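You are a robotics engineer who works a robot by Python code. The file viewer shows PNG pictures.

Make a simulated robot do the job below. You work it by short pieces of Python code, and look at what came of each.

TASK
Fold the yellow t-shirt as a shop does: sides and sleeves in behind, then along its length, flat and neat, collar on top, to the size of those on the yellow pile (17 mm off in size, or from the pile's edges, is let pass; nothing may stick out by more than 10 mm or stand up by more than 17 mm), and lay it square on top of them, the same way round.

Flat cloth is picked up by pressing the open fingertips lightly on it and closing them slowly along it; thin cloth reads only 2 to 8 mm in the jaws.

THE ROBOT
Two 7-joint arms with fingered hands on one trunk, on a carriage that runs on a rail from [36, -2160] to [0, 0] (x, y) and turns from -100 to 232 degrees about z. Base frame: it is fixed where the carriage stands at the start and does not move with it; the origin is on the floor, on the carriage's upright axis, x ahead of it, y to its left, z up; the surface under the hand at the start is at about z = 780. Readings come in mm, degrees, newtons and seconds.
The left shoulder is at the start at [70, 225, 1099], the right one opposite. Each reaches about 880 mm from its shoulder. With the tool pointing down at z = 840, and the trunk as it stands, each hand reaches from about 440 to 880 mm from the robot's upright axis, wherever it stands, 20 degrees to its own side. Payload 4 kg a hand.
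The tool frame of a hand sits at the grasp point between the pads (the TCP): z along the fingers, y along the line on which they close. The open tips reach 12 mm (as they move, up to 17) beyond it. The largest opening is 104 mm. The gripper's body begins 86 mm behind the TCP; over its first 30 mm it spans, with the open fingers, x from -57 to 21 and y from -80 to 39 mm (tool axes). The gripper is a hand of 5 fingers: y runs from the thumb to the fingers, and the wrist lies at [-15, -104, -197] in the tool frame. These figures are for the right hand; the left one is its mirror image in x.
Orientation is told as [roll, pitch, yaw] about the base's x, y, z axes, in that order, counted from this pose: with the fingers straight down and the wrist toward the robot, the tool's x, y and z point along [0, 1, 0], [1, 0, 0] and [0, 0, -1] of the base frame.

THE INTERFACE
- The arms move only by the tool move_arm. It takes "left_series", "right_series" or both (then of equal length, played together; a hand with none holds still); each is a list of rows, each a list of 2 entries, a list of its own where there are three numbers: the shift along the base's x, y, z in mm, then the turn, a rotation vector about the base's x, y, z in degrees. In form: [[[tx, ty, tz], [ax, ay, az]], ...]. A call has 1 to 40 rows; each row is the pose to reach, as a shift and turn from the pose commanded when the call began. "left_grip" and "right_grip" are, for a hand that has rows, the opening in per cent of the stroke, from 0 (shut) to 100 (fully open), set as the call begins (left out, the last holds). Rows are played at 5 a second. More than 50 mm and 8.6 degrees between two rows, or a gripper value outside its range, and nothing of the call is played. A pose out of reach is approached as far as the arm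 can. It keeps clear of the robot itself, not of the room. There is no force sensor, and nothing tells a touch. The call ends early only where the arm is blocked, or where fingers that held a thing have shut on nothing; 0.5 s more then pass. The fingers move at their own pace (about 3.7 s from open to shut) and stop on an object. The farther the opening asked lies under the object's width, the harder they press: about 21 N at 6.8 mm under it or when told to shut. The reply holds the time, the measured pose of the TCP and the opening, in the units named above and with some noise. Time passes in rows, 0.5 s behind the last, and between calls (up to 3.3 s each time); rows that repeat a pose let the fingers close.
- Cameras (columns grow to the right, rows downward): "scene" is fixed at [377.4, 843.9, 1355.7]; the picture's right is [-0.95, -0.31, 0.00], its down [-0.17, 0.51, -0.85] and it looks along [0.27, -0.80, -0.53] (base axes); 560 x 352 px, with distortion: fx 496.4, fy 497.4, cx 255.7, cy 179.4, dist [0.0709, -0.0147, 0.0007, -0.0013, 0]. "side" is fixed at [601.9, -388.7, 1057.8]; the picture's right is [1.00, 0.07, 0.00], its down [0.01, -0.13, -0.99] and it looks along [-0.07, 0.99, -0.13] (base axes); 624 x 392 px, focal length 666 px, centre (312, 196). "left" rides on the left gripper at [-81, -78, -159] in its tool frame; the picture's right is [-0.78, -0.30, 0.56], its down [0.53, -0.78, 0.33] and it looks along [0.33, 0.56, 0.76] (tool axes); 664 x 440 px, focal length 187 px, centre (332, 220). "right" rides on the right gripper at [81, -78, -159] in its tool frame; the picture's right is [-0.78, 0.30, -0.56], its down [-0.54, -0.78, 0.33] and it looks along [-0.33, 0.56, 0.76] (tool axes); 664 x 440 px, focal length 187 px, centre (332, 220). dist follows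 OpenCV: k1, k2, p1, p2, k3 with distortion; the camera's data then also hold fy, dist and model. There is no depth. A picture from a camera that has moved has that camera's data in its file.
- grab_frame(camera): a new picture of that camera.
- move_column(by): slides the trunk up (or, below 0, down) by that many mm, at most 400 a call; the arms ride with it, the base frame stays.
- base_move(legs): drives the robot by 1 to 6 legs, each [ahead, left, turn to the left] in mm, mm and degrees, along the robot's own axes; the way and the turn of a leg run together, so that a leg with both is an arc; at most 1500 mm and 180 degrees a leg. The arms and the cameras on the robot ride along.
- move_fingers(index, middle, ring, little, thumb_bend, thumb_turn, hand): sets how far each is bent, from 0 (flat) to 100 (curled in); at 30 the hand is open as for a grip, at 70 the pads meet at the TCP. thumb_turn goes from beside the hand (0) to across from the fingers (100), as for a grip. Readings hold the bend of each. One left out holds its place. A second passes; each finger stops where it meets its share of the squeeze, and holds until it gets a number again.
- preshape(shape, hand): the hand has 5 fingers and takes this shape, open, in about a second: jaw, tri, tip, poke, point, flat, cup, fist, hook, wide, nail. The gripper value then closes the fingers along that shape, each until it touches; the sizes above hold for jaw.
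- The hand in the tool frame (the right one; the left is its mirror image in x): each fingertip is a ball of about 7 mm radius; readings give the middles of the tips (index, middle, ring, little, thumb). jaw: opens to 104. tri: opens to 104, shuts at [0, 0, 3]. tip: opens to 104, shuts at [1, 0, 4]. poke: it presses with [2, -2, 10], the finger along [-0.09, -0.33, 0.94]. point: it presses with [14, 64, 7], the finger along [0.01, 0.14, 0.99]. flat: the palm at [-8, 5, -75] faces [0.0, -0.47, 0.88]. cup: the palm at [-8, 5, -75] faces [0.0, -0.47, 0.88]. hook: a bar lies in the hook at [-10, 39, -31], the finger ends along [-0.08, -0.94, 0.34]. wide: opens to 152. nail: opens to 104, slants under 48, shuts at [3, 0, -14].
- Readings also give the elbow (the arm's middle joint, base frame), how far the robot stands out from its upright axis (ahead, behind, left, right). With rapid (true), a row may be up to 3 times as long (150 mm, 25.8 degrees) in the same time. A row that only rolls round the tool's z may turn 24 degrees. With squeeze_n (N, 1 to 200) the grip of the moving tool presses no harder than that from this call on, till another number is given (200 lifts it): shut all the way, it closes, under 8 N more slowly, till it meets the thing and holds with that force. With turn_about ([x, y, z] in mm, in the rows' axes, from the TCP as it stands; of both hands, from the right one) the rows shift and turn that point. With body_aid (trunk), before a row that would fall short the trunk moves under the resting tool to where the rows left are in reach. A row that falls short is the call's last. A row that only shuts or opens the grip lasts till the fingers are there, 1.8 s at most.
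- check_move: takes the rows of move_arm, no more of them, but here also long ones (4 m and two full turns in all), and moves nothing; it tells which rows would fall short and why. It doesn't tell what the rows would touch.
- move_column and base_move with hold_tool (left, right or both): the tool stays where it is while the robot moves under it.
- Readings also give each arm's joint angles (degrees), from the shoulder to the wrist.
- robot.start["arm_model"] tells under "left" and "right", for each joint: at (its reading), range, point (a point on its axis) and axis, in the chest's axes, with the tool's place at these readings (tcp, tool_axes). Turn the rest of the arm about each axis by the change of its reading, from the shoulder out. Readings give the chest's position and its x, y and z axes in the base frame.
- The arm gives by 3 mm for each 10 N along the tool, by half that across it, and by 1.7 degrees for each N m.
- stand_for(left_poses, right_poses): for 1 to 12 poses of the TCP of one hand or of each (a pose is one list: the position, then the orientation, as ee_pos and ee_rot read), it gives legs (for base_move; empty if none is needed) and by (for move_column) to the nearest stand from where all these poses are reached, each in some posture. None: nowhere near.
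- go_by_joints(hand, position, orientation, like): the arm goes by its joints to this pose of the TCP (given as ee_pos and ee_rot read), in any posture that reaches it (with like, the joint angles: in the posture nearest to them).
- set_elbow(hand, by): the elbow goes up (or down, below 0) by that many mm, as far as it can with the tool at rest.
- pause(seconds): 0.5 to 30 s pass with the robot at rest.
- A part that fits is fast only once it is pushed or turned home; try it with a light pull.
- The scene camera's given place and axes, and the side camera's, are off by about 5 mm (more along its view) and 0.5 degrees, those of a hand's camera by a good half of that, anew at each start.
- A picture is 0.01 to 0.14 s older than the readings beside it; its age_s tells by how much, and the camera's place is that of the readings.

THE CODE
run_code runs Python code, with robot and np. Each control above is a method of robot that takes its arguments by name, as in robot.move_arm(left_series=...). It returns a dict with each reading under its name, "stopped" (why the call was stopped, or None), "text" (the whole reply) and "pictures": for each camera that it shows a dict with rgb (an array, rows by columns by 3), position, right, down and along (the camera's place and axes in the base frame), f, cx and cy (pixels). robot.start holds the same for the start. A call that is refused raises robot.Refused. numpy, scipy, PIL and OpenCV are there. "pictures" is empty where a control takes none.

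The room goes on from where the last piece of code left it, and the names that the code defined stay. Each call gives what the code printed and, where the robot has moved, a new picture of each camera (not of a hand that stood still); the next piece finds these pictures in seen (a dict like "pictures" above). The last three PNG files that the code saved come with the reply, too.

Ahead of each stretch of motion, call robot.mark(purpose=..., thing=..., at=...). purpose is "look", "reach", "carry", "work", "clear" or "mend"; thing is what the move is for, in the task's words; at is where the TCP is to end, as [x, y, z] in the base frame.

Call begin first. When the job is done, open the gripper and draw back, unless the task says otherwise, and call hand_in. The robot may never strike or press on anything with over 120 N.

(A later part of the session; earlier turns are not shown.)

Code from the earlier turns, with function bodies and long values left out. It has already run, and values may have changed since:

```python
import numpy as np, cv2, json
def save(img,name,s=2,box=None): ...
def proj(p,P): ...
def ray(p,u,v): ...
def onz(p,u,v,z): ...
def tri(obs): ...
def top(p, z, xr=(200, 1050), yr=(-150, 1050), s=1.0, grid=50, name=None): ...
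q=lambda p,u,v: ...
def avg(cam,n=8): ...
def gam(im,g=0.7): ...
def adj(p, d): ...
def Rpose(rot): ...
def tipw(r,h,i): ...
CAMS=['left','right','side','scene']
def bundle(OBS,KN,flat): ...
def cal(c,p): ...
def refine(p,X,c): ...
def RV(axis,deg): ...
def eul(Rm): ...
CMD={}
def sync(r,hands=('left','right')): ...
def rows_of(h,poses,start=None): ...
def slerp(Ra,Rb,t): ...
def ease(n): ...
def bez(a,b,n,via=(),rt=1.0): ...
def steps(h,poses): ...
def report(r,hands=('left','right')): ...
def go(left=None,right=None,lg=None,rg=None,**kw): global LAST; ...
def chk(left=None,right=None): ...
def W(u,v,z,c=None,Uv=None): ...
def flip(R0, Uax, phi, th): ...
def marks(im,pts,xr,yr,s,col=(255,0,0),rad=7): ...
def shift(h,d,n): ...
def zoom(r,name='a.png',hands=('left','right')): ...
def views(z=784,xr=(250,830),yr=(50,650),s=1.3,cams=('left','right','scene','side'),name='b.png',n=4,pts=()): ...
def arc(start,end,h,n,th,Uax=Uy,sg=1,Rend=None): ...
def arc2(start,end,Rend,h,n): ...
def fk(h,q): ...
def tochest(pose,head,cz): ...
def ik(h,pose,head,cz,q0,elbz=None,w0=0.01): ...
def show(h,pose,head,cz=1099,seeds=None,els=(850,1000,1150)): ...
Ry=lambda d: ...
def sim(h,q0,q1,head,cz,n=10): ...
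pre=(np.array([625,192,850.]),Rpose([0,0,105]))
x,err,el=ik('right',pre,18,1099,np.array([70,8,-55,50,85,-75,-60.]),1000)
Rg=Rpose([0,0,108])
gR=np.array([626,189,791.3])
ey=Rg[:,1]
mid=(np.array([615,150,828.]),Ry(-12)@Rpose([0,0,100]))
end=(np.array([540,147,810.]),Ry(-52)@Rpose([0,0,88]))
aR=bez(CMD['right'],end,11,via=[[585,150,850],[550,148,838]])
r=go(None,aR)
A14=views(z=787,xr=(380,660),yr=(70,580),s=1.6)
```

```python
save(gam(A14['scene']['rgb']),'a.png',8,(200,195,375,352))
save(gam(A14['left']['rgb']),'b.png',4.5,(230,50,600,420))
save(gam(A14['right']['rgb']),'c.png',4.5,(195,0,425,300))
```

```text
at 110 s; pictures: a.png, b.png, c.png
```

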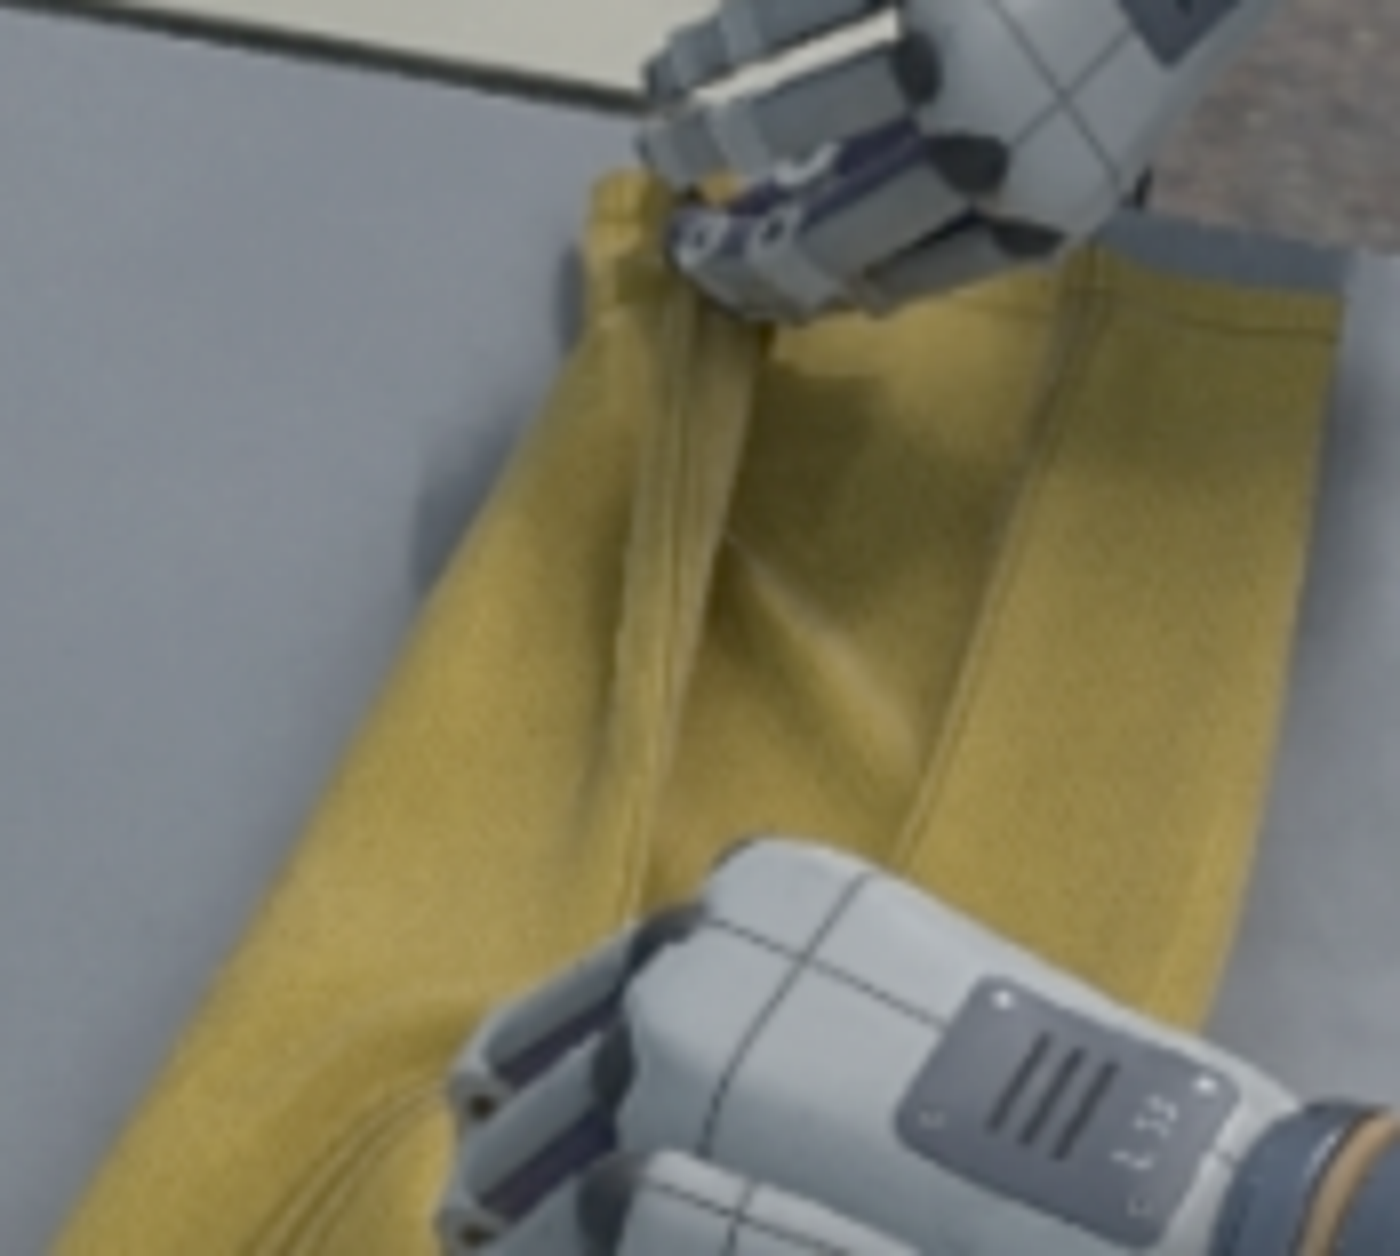

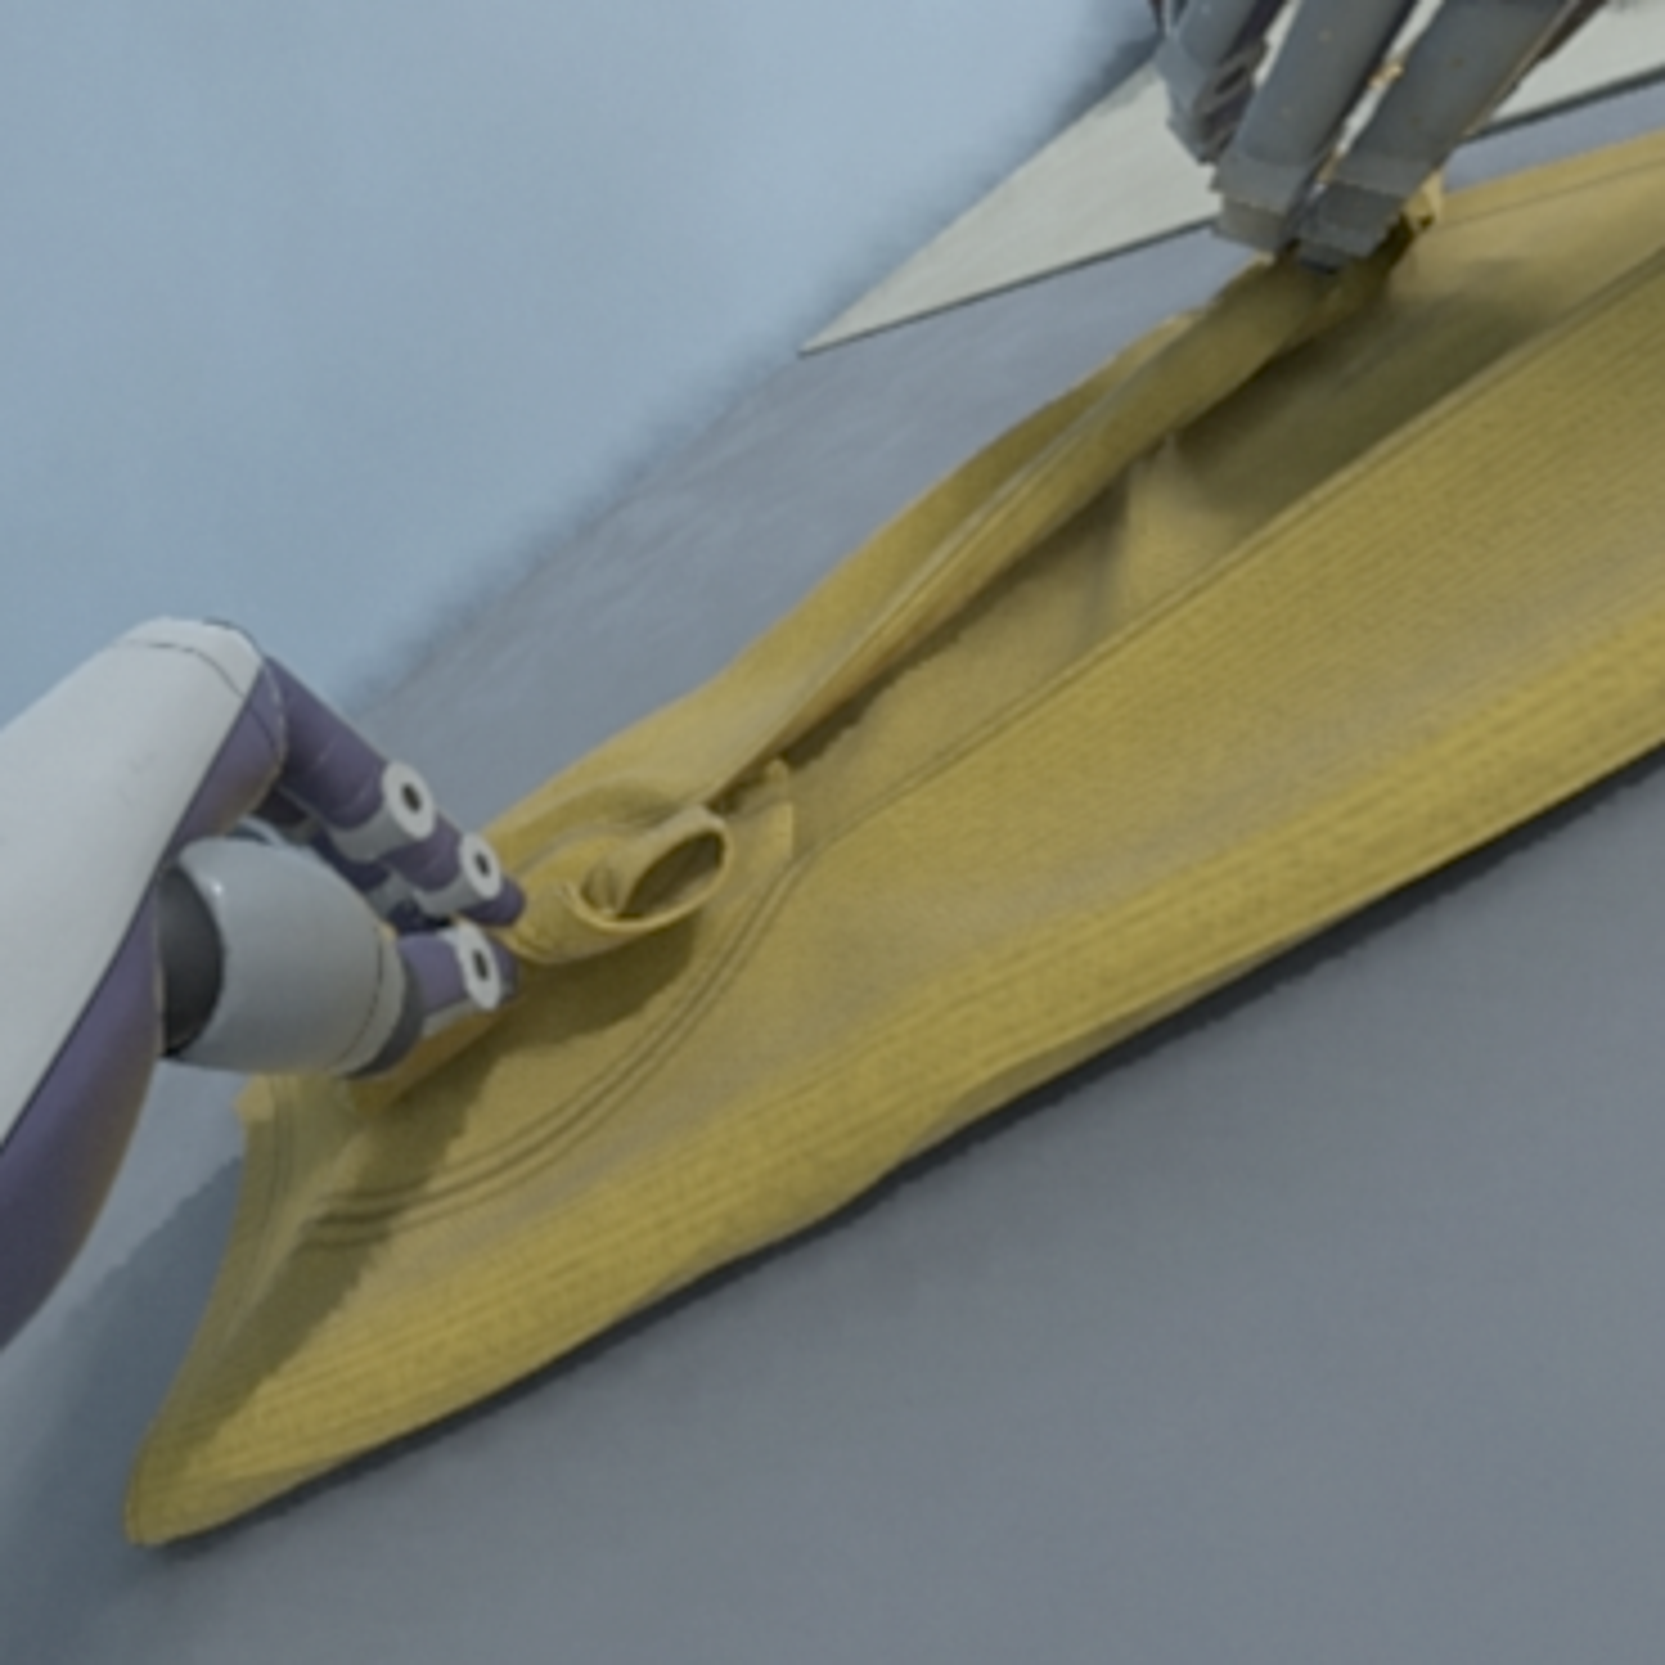

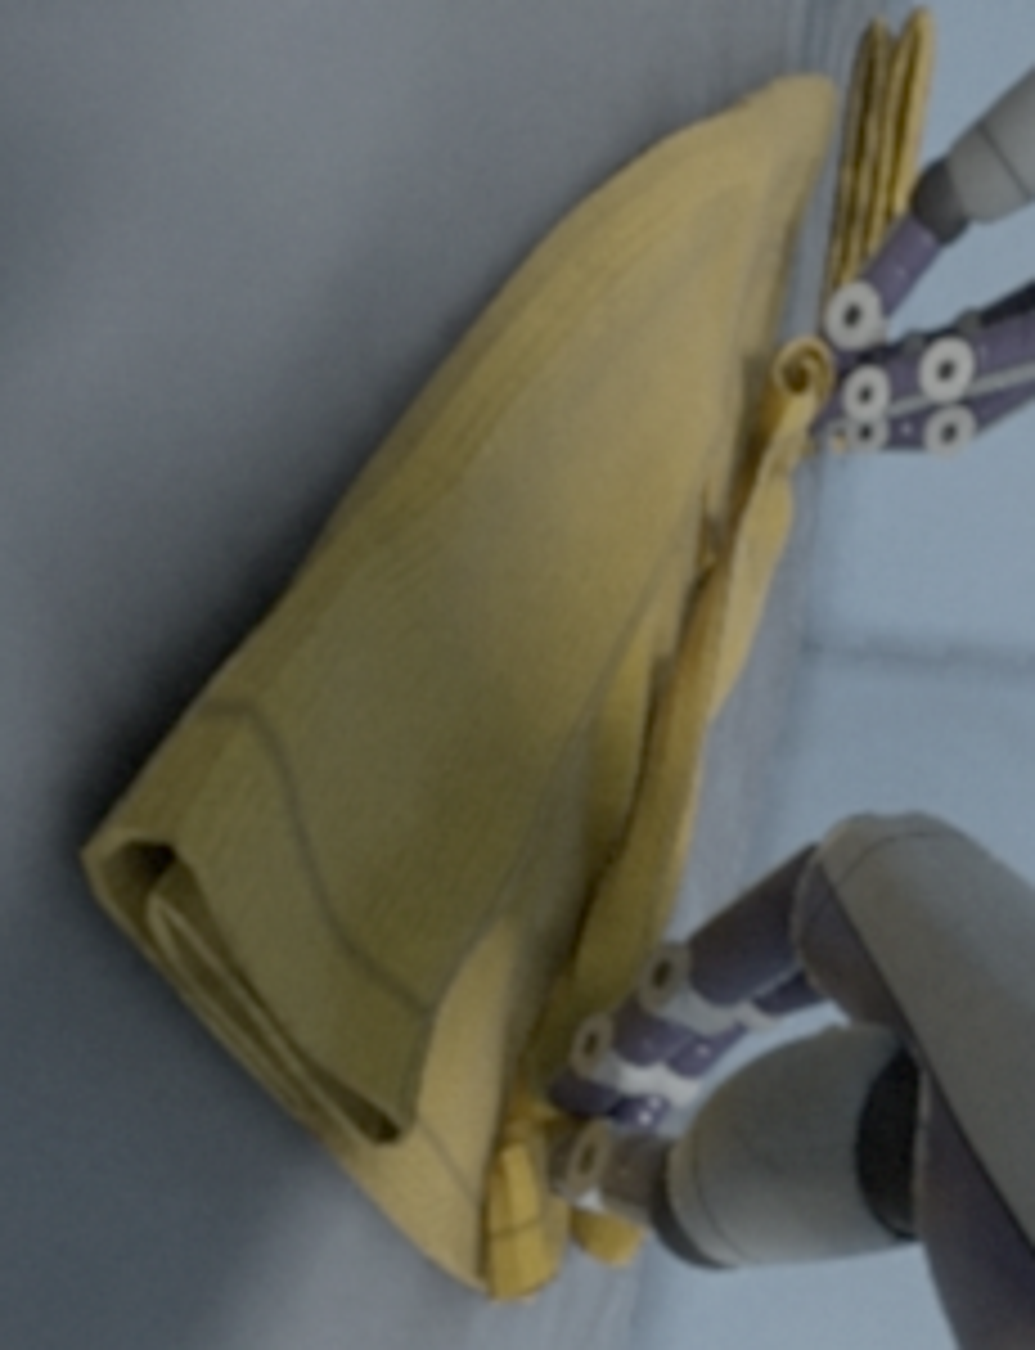

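```python
pl,Rl=CMD['left']; pr,Rr=CMD['right']
r=go(None,bez(CMD['right'],(pr+[8,0,2],Rr),2))
pr,Rr=CMD['right']
robot.mark(purpose='clear',thing='far side of the yellow t-shirt',at=[530,150,865])
aL=[(pl+[-1*i,0,2*i],Rl) for i in (1,2,3)]; aR=[(pr+[0,0,0.7*i],Rr) for i in (1,2,3)]
aL+=bez(aL[-1],(np.array([490,425,875.]),Rpose([0,-5,0])),9,via=[[465,425,838]])
aR+=bez(aR[-1],(np.array([535,155,870.]),Ry(-5)@Rpose([0,0,85])),9,via=[[515,150,835]])
print(steps('left',aL),steps('right',aR)); c=chk(aL,aR)
if 'every row is in reach' in c['text']:
    r=go(aL,aR,lg=27,rg=27)
    A15=views(z=790,xr=(380,660),yr=(70,580),s=1.6)
```

```text
["right joints allow a turn about the tool's z of: [100.0, -230.0]"]
t 110.8 stopped None chest z 1098.0
right [548.  147.  811.4] [-51.7, -1.6, 88.5] err [ 0.   0.  -0.6] [ 0.   0.3 -0.3] open 0.0 bend [69.0, 69.0, 72.0, 72.0, 70.0, 100.0]
   tips [[545.7, 152.8, 801.5], [556.6, 152.3, 812.3], [565.7, 145.8, 833.1], [548.9, 138.0, 807.2]] joints [43.6, 30.1, -66.5, 115.7, 5.3, -62.1, -8.2] elbow [389.0, -272.0, 884.0]
(np.float64(8.4), np.float64(4.5)) (np.float64(8.1), np.float64(6.5))
every row is in reach
left fingertips at the last pose, as now bent (base frame): [[493.0, 417.0, 871.0], [493.0, 436.0, 871.0], [489.0, 453.0, 875.0], [490.0, 467.0, 887.0], [482.0, 425.0, 870.0]]
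right fingertips at the last pose, as now bent (base frame): [[527.0, 161.0, 865.0], [542.0, 159.0, 864.0], [563.0, 152.0, 871.0], [577.0, 153.0, 885.0], [531.0, 146.0, 865.0]]
["left joints allow a turn about the tool's z of: [0.0, -160.0]", "right joints allow a turn about the tool's z of: [90.0, -160.0]"]
t 113.8 stopped None chest z 1098.2
left [490.  424.7 875.2] [0.0, -5.1, 0.1] err [ 0.  -0.3  0.2] [ 0.  -0.1  0.1] open 28.0 bend [59.0, 59.0, 60.0, 60.0, 59.0, 100.0]
   tips [[511.3, 418.6, 873.0], [512.1, 436.0, 872.6], [510.8, 453.1, 877.3], [467.9, 424.3, 870.3]] joints [126.4, 48.7, -146.4, 106.9, 66.7, -24.5, 55.8] elbow [107.0, 533.0, 1223.0]
right [535.3 154.6 870.1] [-4.9, -0.7, 84.9] err [ 0.3 -0.4  0.1] [ 0.3  0.1 -0.1] open 27.8 bend [59.0, 59.0, 59.0, 60.0, 59.0, 100.0]
   tips [[531.3, 176.0, 865.7], [548.6, 175.2, 867.3], [565.1, 173.9, 873.0], [533.9, 133.3, 866.8]] joints [57.3, 25.2, -51.2, 99.5, 63.8, -77.2, -10.5] elbow [435.0, -232.0, 939.0]
at 114 s; pictures: scene, right, left, side, b.png
```

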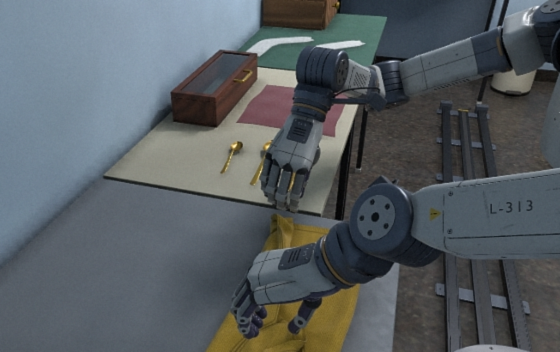

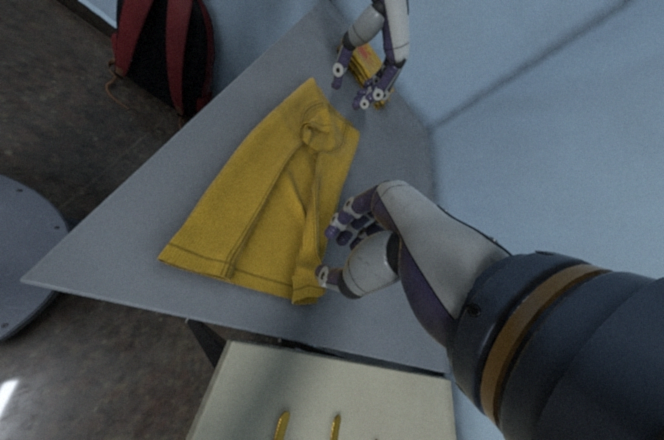

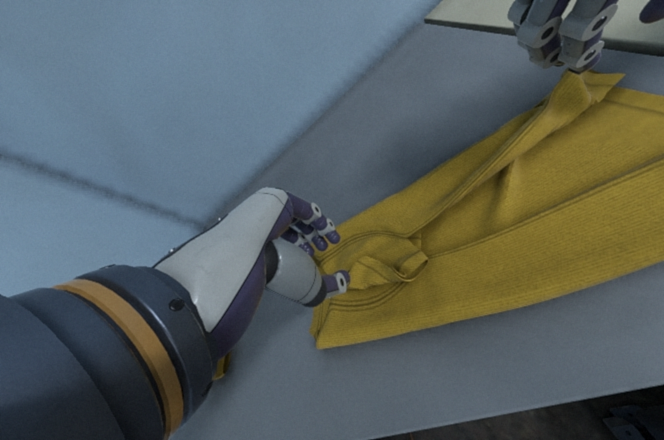

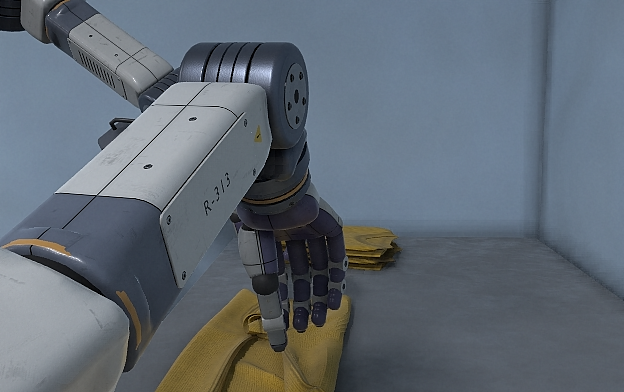

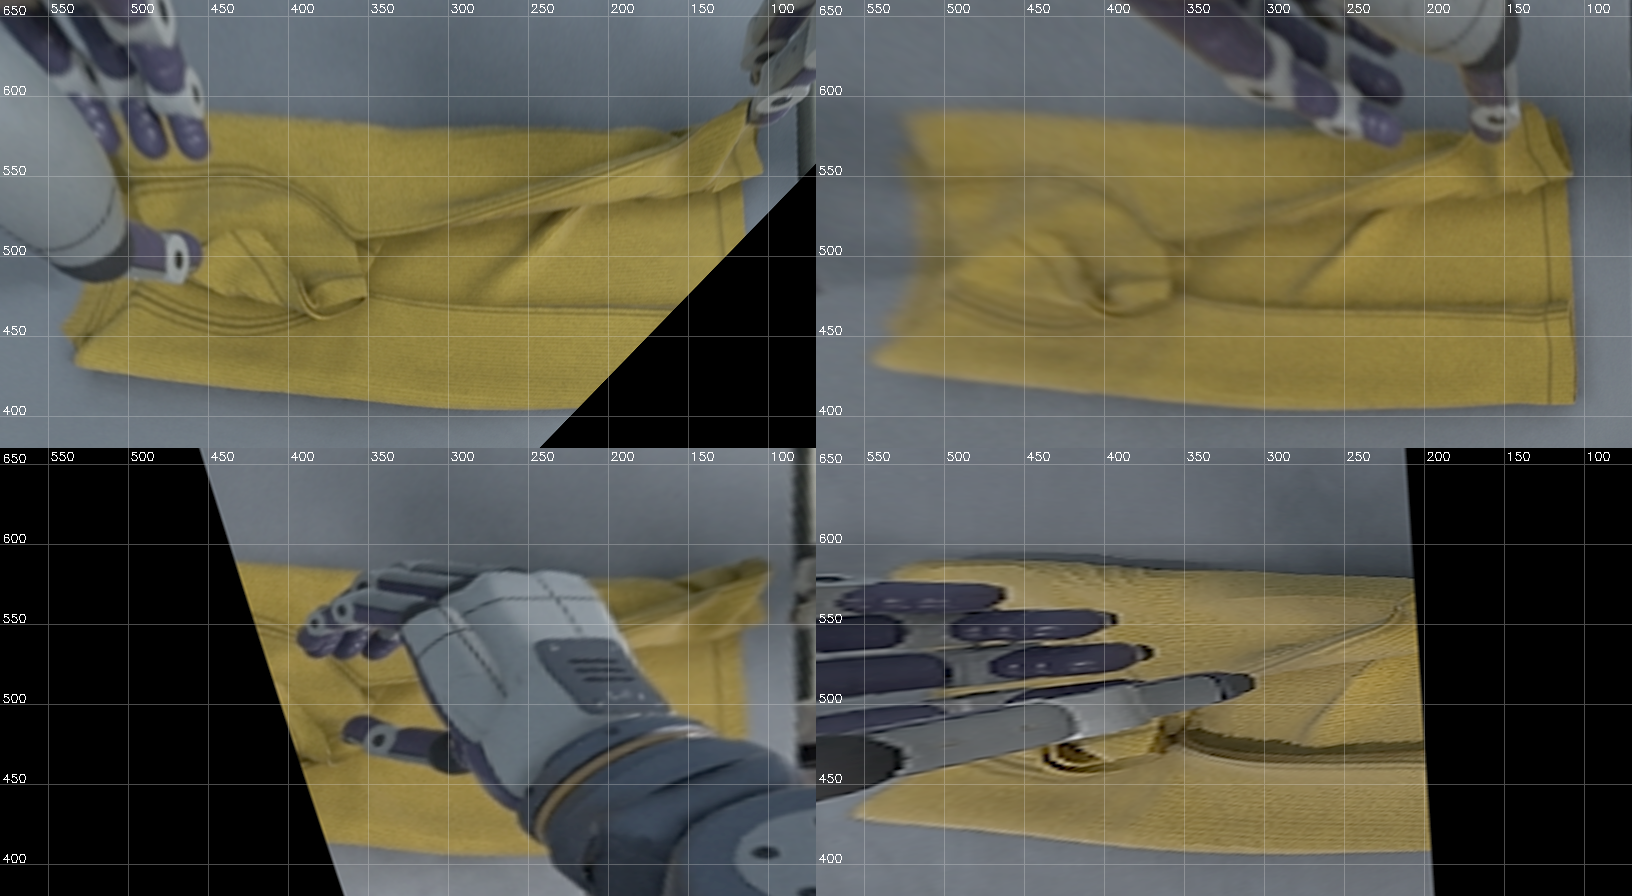

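```python
save(gam(A15['left']['rgb']),'a.png',8,(295,185,475,360))
save(gam(A15['left']['rgb']),'b.png',7,(440,50,664,240))
save(gam(A15['right']['rgb']),'c.png',6,(150,65,380,315))
```

```text
at 114 s; pictures: a.png, b.png, c.png
```

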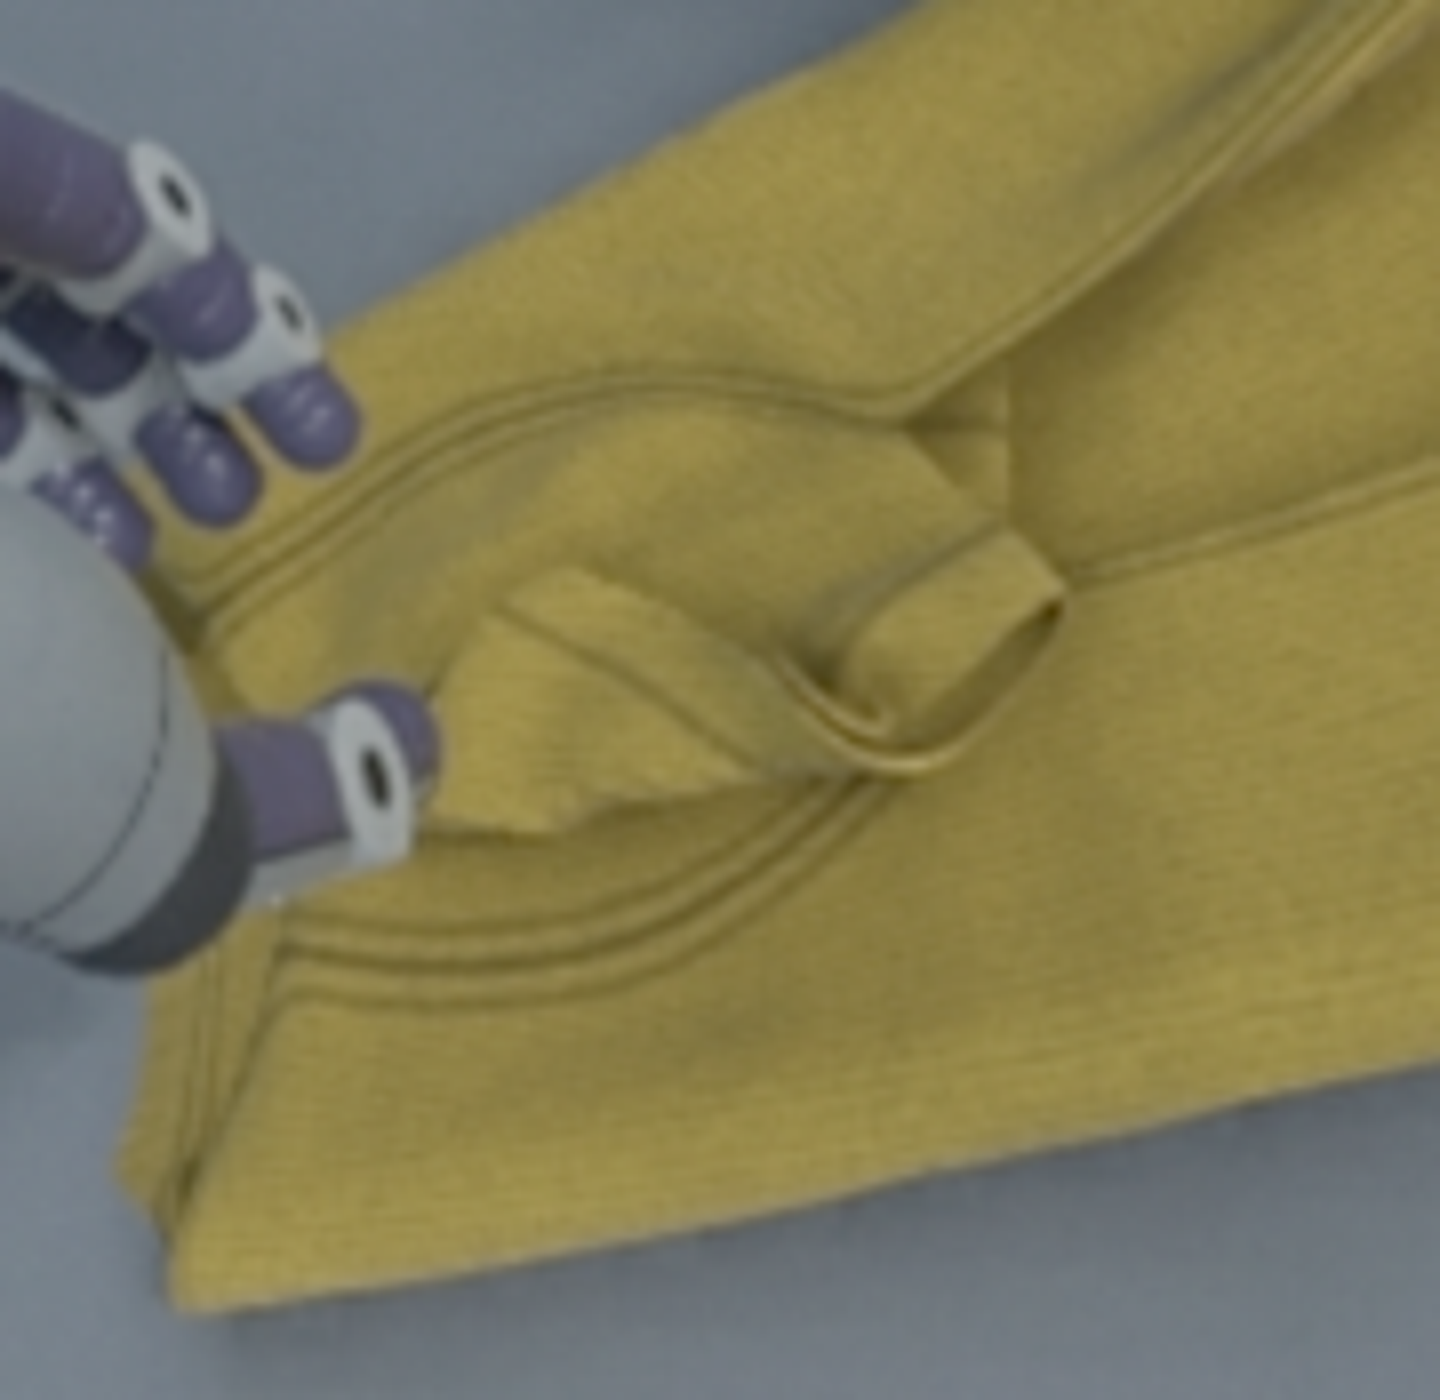

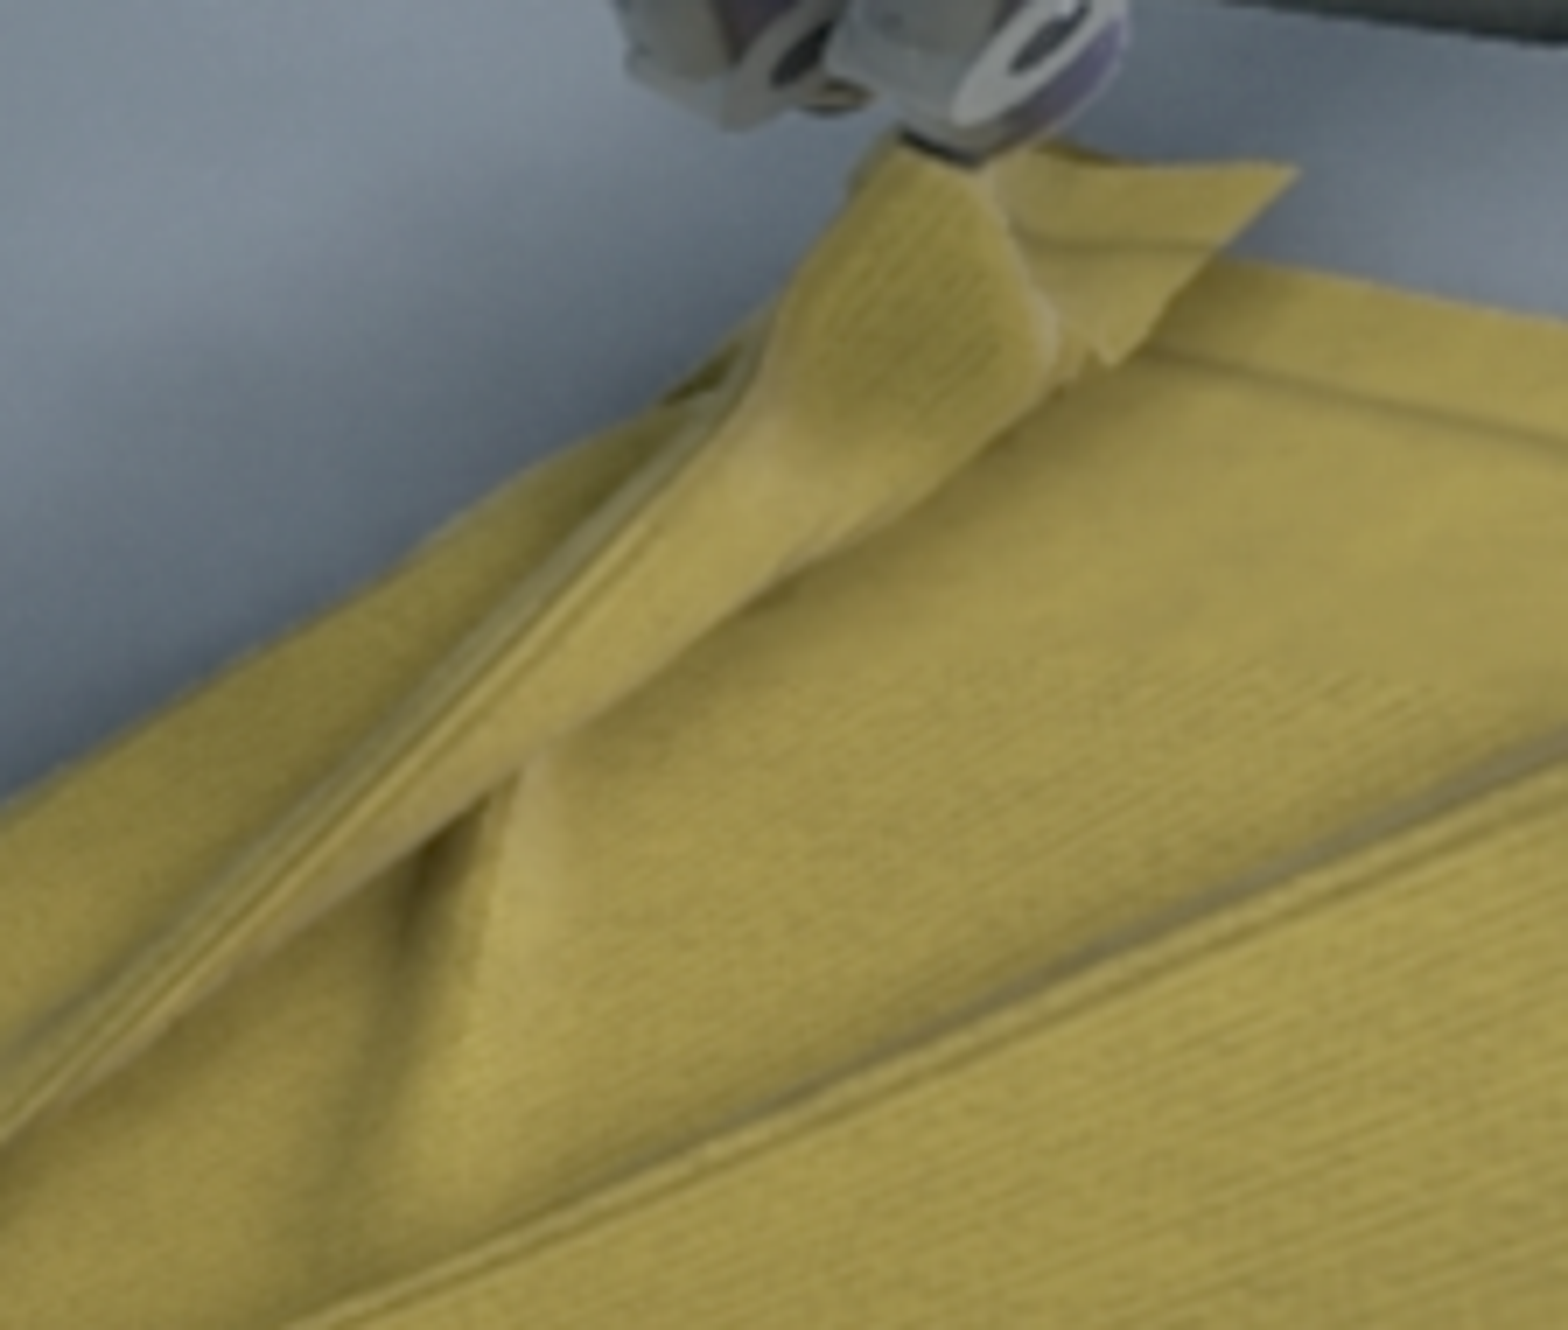

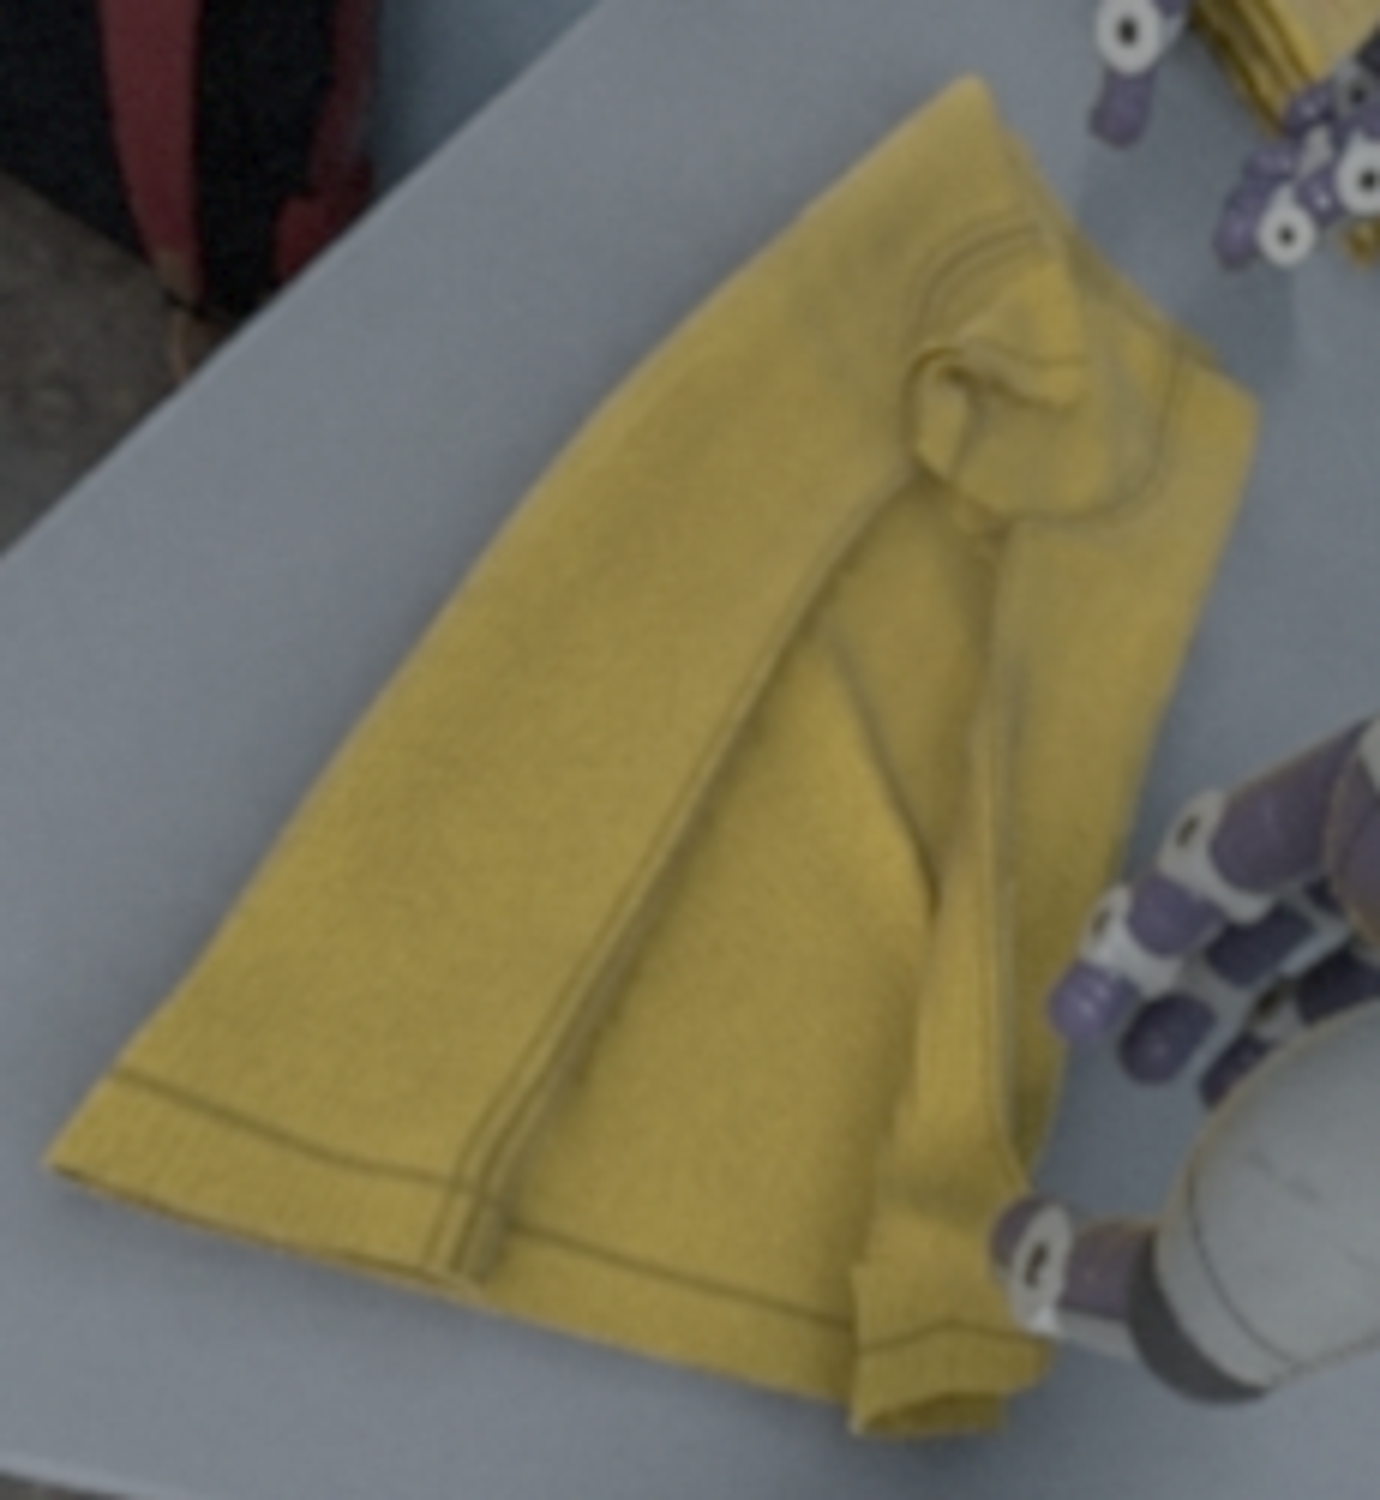

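```python
cL,cR,cD,cS=[cal(c,A15[c]) for c in CAMS]
la=lambda u,v:(cL,295+u/8,185+v/8); lb=lambda u,v:(cL,440+u/7,50+v/7); rc=lambda u,v:(cR,150+u/6,65+v/6)
for nm,o in dict(cufftip=[la(580,567),rc(1075,402)],cuffstitch=[la(497,608),rc(1085,360)],cufflow=[la(1063,598),rc(920,465)],pitfar=[la(905,425),rc(1003,517)],
  nearcorner=[la(175,1305),rc(975,75)],nearseam=[la(275,945),rc(1040,228)],farseam=[la(205,625),rc(1180,335)],
  zfront_hem=[lb(1298,168),rc(852,1432)],zfront2=[lb(1108,362),rc(853,1268)],ruck=[lb(530,760),rc(935,905)],seamk=[lb(770,380),rc(1005,1160)]).items():
    X,e=tri(o); print(nm,X.round(1),e)
save(gam(A15['side']['rgb']),'a.png',7,(150,275,370,392))
save(gam(A15['scene']['rgb']),'b.png',14,(250,195,340,265))
```

```text
cufftip [508.5 413.1 803.2] [array([-0.1, -0.2]), array([-0.2, -0. ])]
cuffstitch [505.6 427.3 808.5] [array([0.3, 0.4]), array([0.3, 0.1])]
cufflow [474.3 351.1 793.7] [array([-0.8, -1. ]), array([-0.8, -0.3])]
pitfar [505.4 357.  794.9] [array([0.7, 0.8]), array([0.7, 0.2])]
nearcorner [431.8 526.2 798.1] [array([-0.2, -0.5]), array([-0.3, -0.2])]
nearseam [477.3 495.6 792.2] [array([0.2, 0.4]), array([0.3, 0.1])]
farseam [535.5 487.8 804.6] [array([-0.3, -0.5]), array([-0.4, -0.1])]
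zfront_hem [549.3 106.6 793.5] [array([0.5, 0.3]), array([0.4, 0.1])]
zfront2 [538.3 136.8 792.8] [array([0.6, 0.4]), array([0.5, 0.1])]
ruck [524.5 221.2 801. ] [array([0.7, 0.6]), array([0.6, 0.1])]
seamk [556.3 167.  809.3] [array([-0.5, -0.4]), array([-0.4, -0.1])]
at 114 s; pictures: a.png, b.png
```

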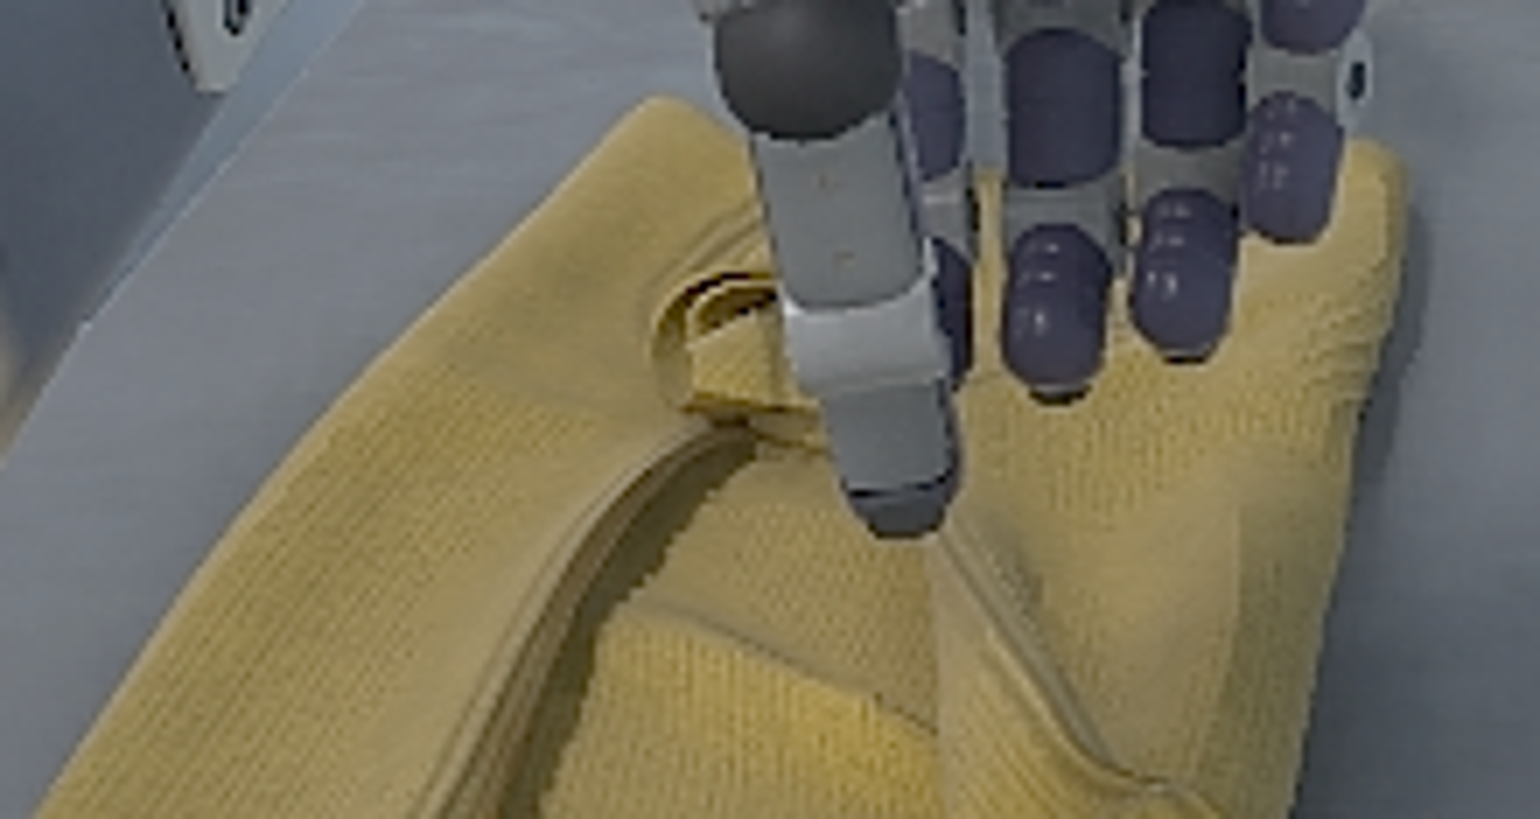

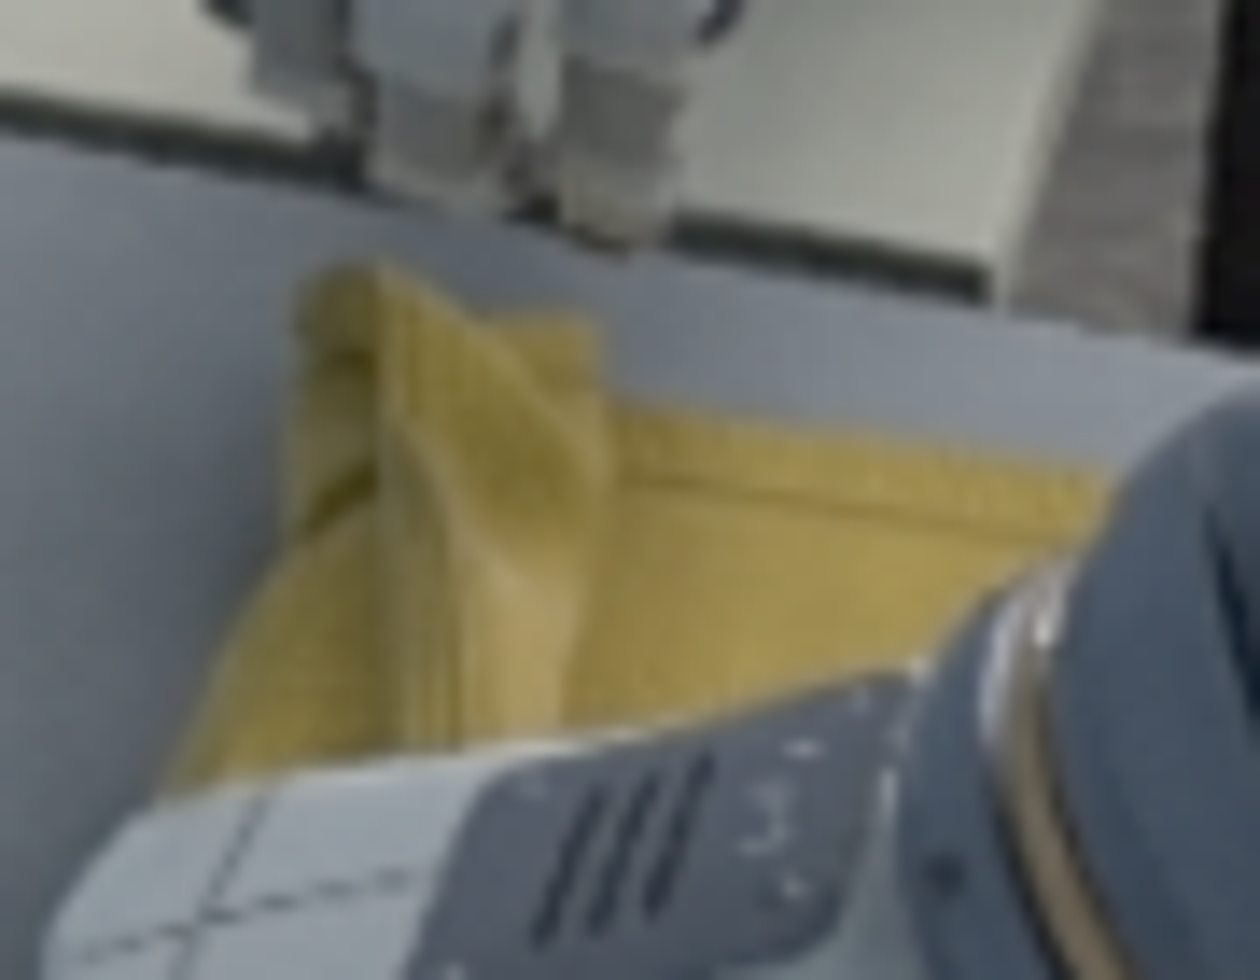

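```python
RA=Ry(-8)@Rpose([0,0,88]); sA=np.array([618,152,807.5])
RB=Rpose([0,4,0]); sB=np.array([529,419,803.])
aR=bez(CMD['right'],(sA,RA),10,via=[[625,152,870]]); aL=bez(CMD['left'],(sB,RB),10,via=[[529,419,860]],rt=.8)
print(steps('left',aL),steps('right',aR)); c=chk(aL+bez(aL[-1],(sB+[-28,0,0],RB),10),aR+bez(aR[-1],(sA+[-125,0,-3],RA),10))
if 'every row is in reach' in c['text']:
    robot.mark(purpose='mend',thing='curled hem corner and cuff tip of the yellow t-shirt',at=[618,152,807.5])
    r=go(aL,aR,lg=36.5,rg=35); zoom(r)
    A16=views(z=792,xr=(380,660),yr=(70,580),s=1.6)
```

```text
(np.float64(10.7), np.float64(1.4)) (np.float64(15.1), np.float64(0.5))
every row is in reach
left fingertips at the last pose, as now bent (base frame): [[522.0, 413.0, 798.0], [523.0, 430.0, 797.0], [522.0, 447.0, 802.0], [525.0, 461.0, 814.0], [479.0, 419.0, 802.0]]
right fingertips at the last pose, as now bent (base frame): [[488.0, 173.0, 799.0], [505.0, 173.0, 802.0], [521.0, 173.0, 808.0], [534.0, 173.0, 822.0], [492.0, 130.0, 801.0]]
["left joints allow a turn about the tool's z of: [100.0, -160.0]", "right joints allow a turn about the tool's z of: [140.0, -80.0]"]
t 116.2 stopped None chest z 1098.3
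left [529.2 419.  802.8] [-0.2, 3.8, 0.1] err [ 0.2  0.  -0.2] [-0.2 -0.2  0.1] open 37.0 bend [55.0, 55.0, 56.0, 56.0, 56.0, 100.0]
   tips [[554.7, 412.9, 797.2], [554.7, 430.2, 797.1], [555.1, 447.1, 801.0], [501.9, 418.4, 801.0]] joints [104.2, 43.8, -127.6, 90.7, 78.9, -33.6, 38.2] elbow [166.0, 526.0, 1150.0]
right [617.7 151.7 807.2] [-7.7, -0.3, 87.9] err [-0.3 -0.3 -0.3] [ 0.   0.3 -0.1] open 34.7 bend [56.0, 56.0, 56.0, 56.0, 58.0, 100.0]
   tips [[612.7, 176.8, 802.7], [630.6, 176.5, 805.1], [646.3, 176.5, 810.6], [616.4, 125.2, 804.1]] joints [56.8, 22.4, -51.9, 79.9, 66.1, -68.6, -30.9] elbow [433.0, -217.0, 933.0]
at 116 s; pictures: scene, right, left, side, a.png, b.png
```

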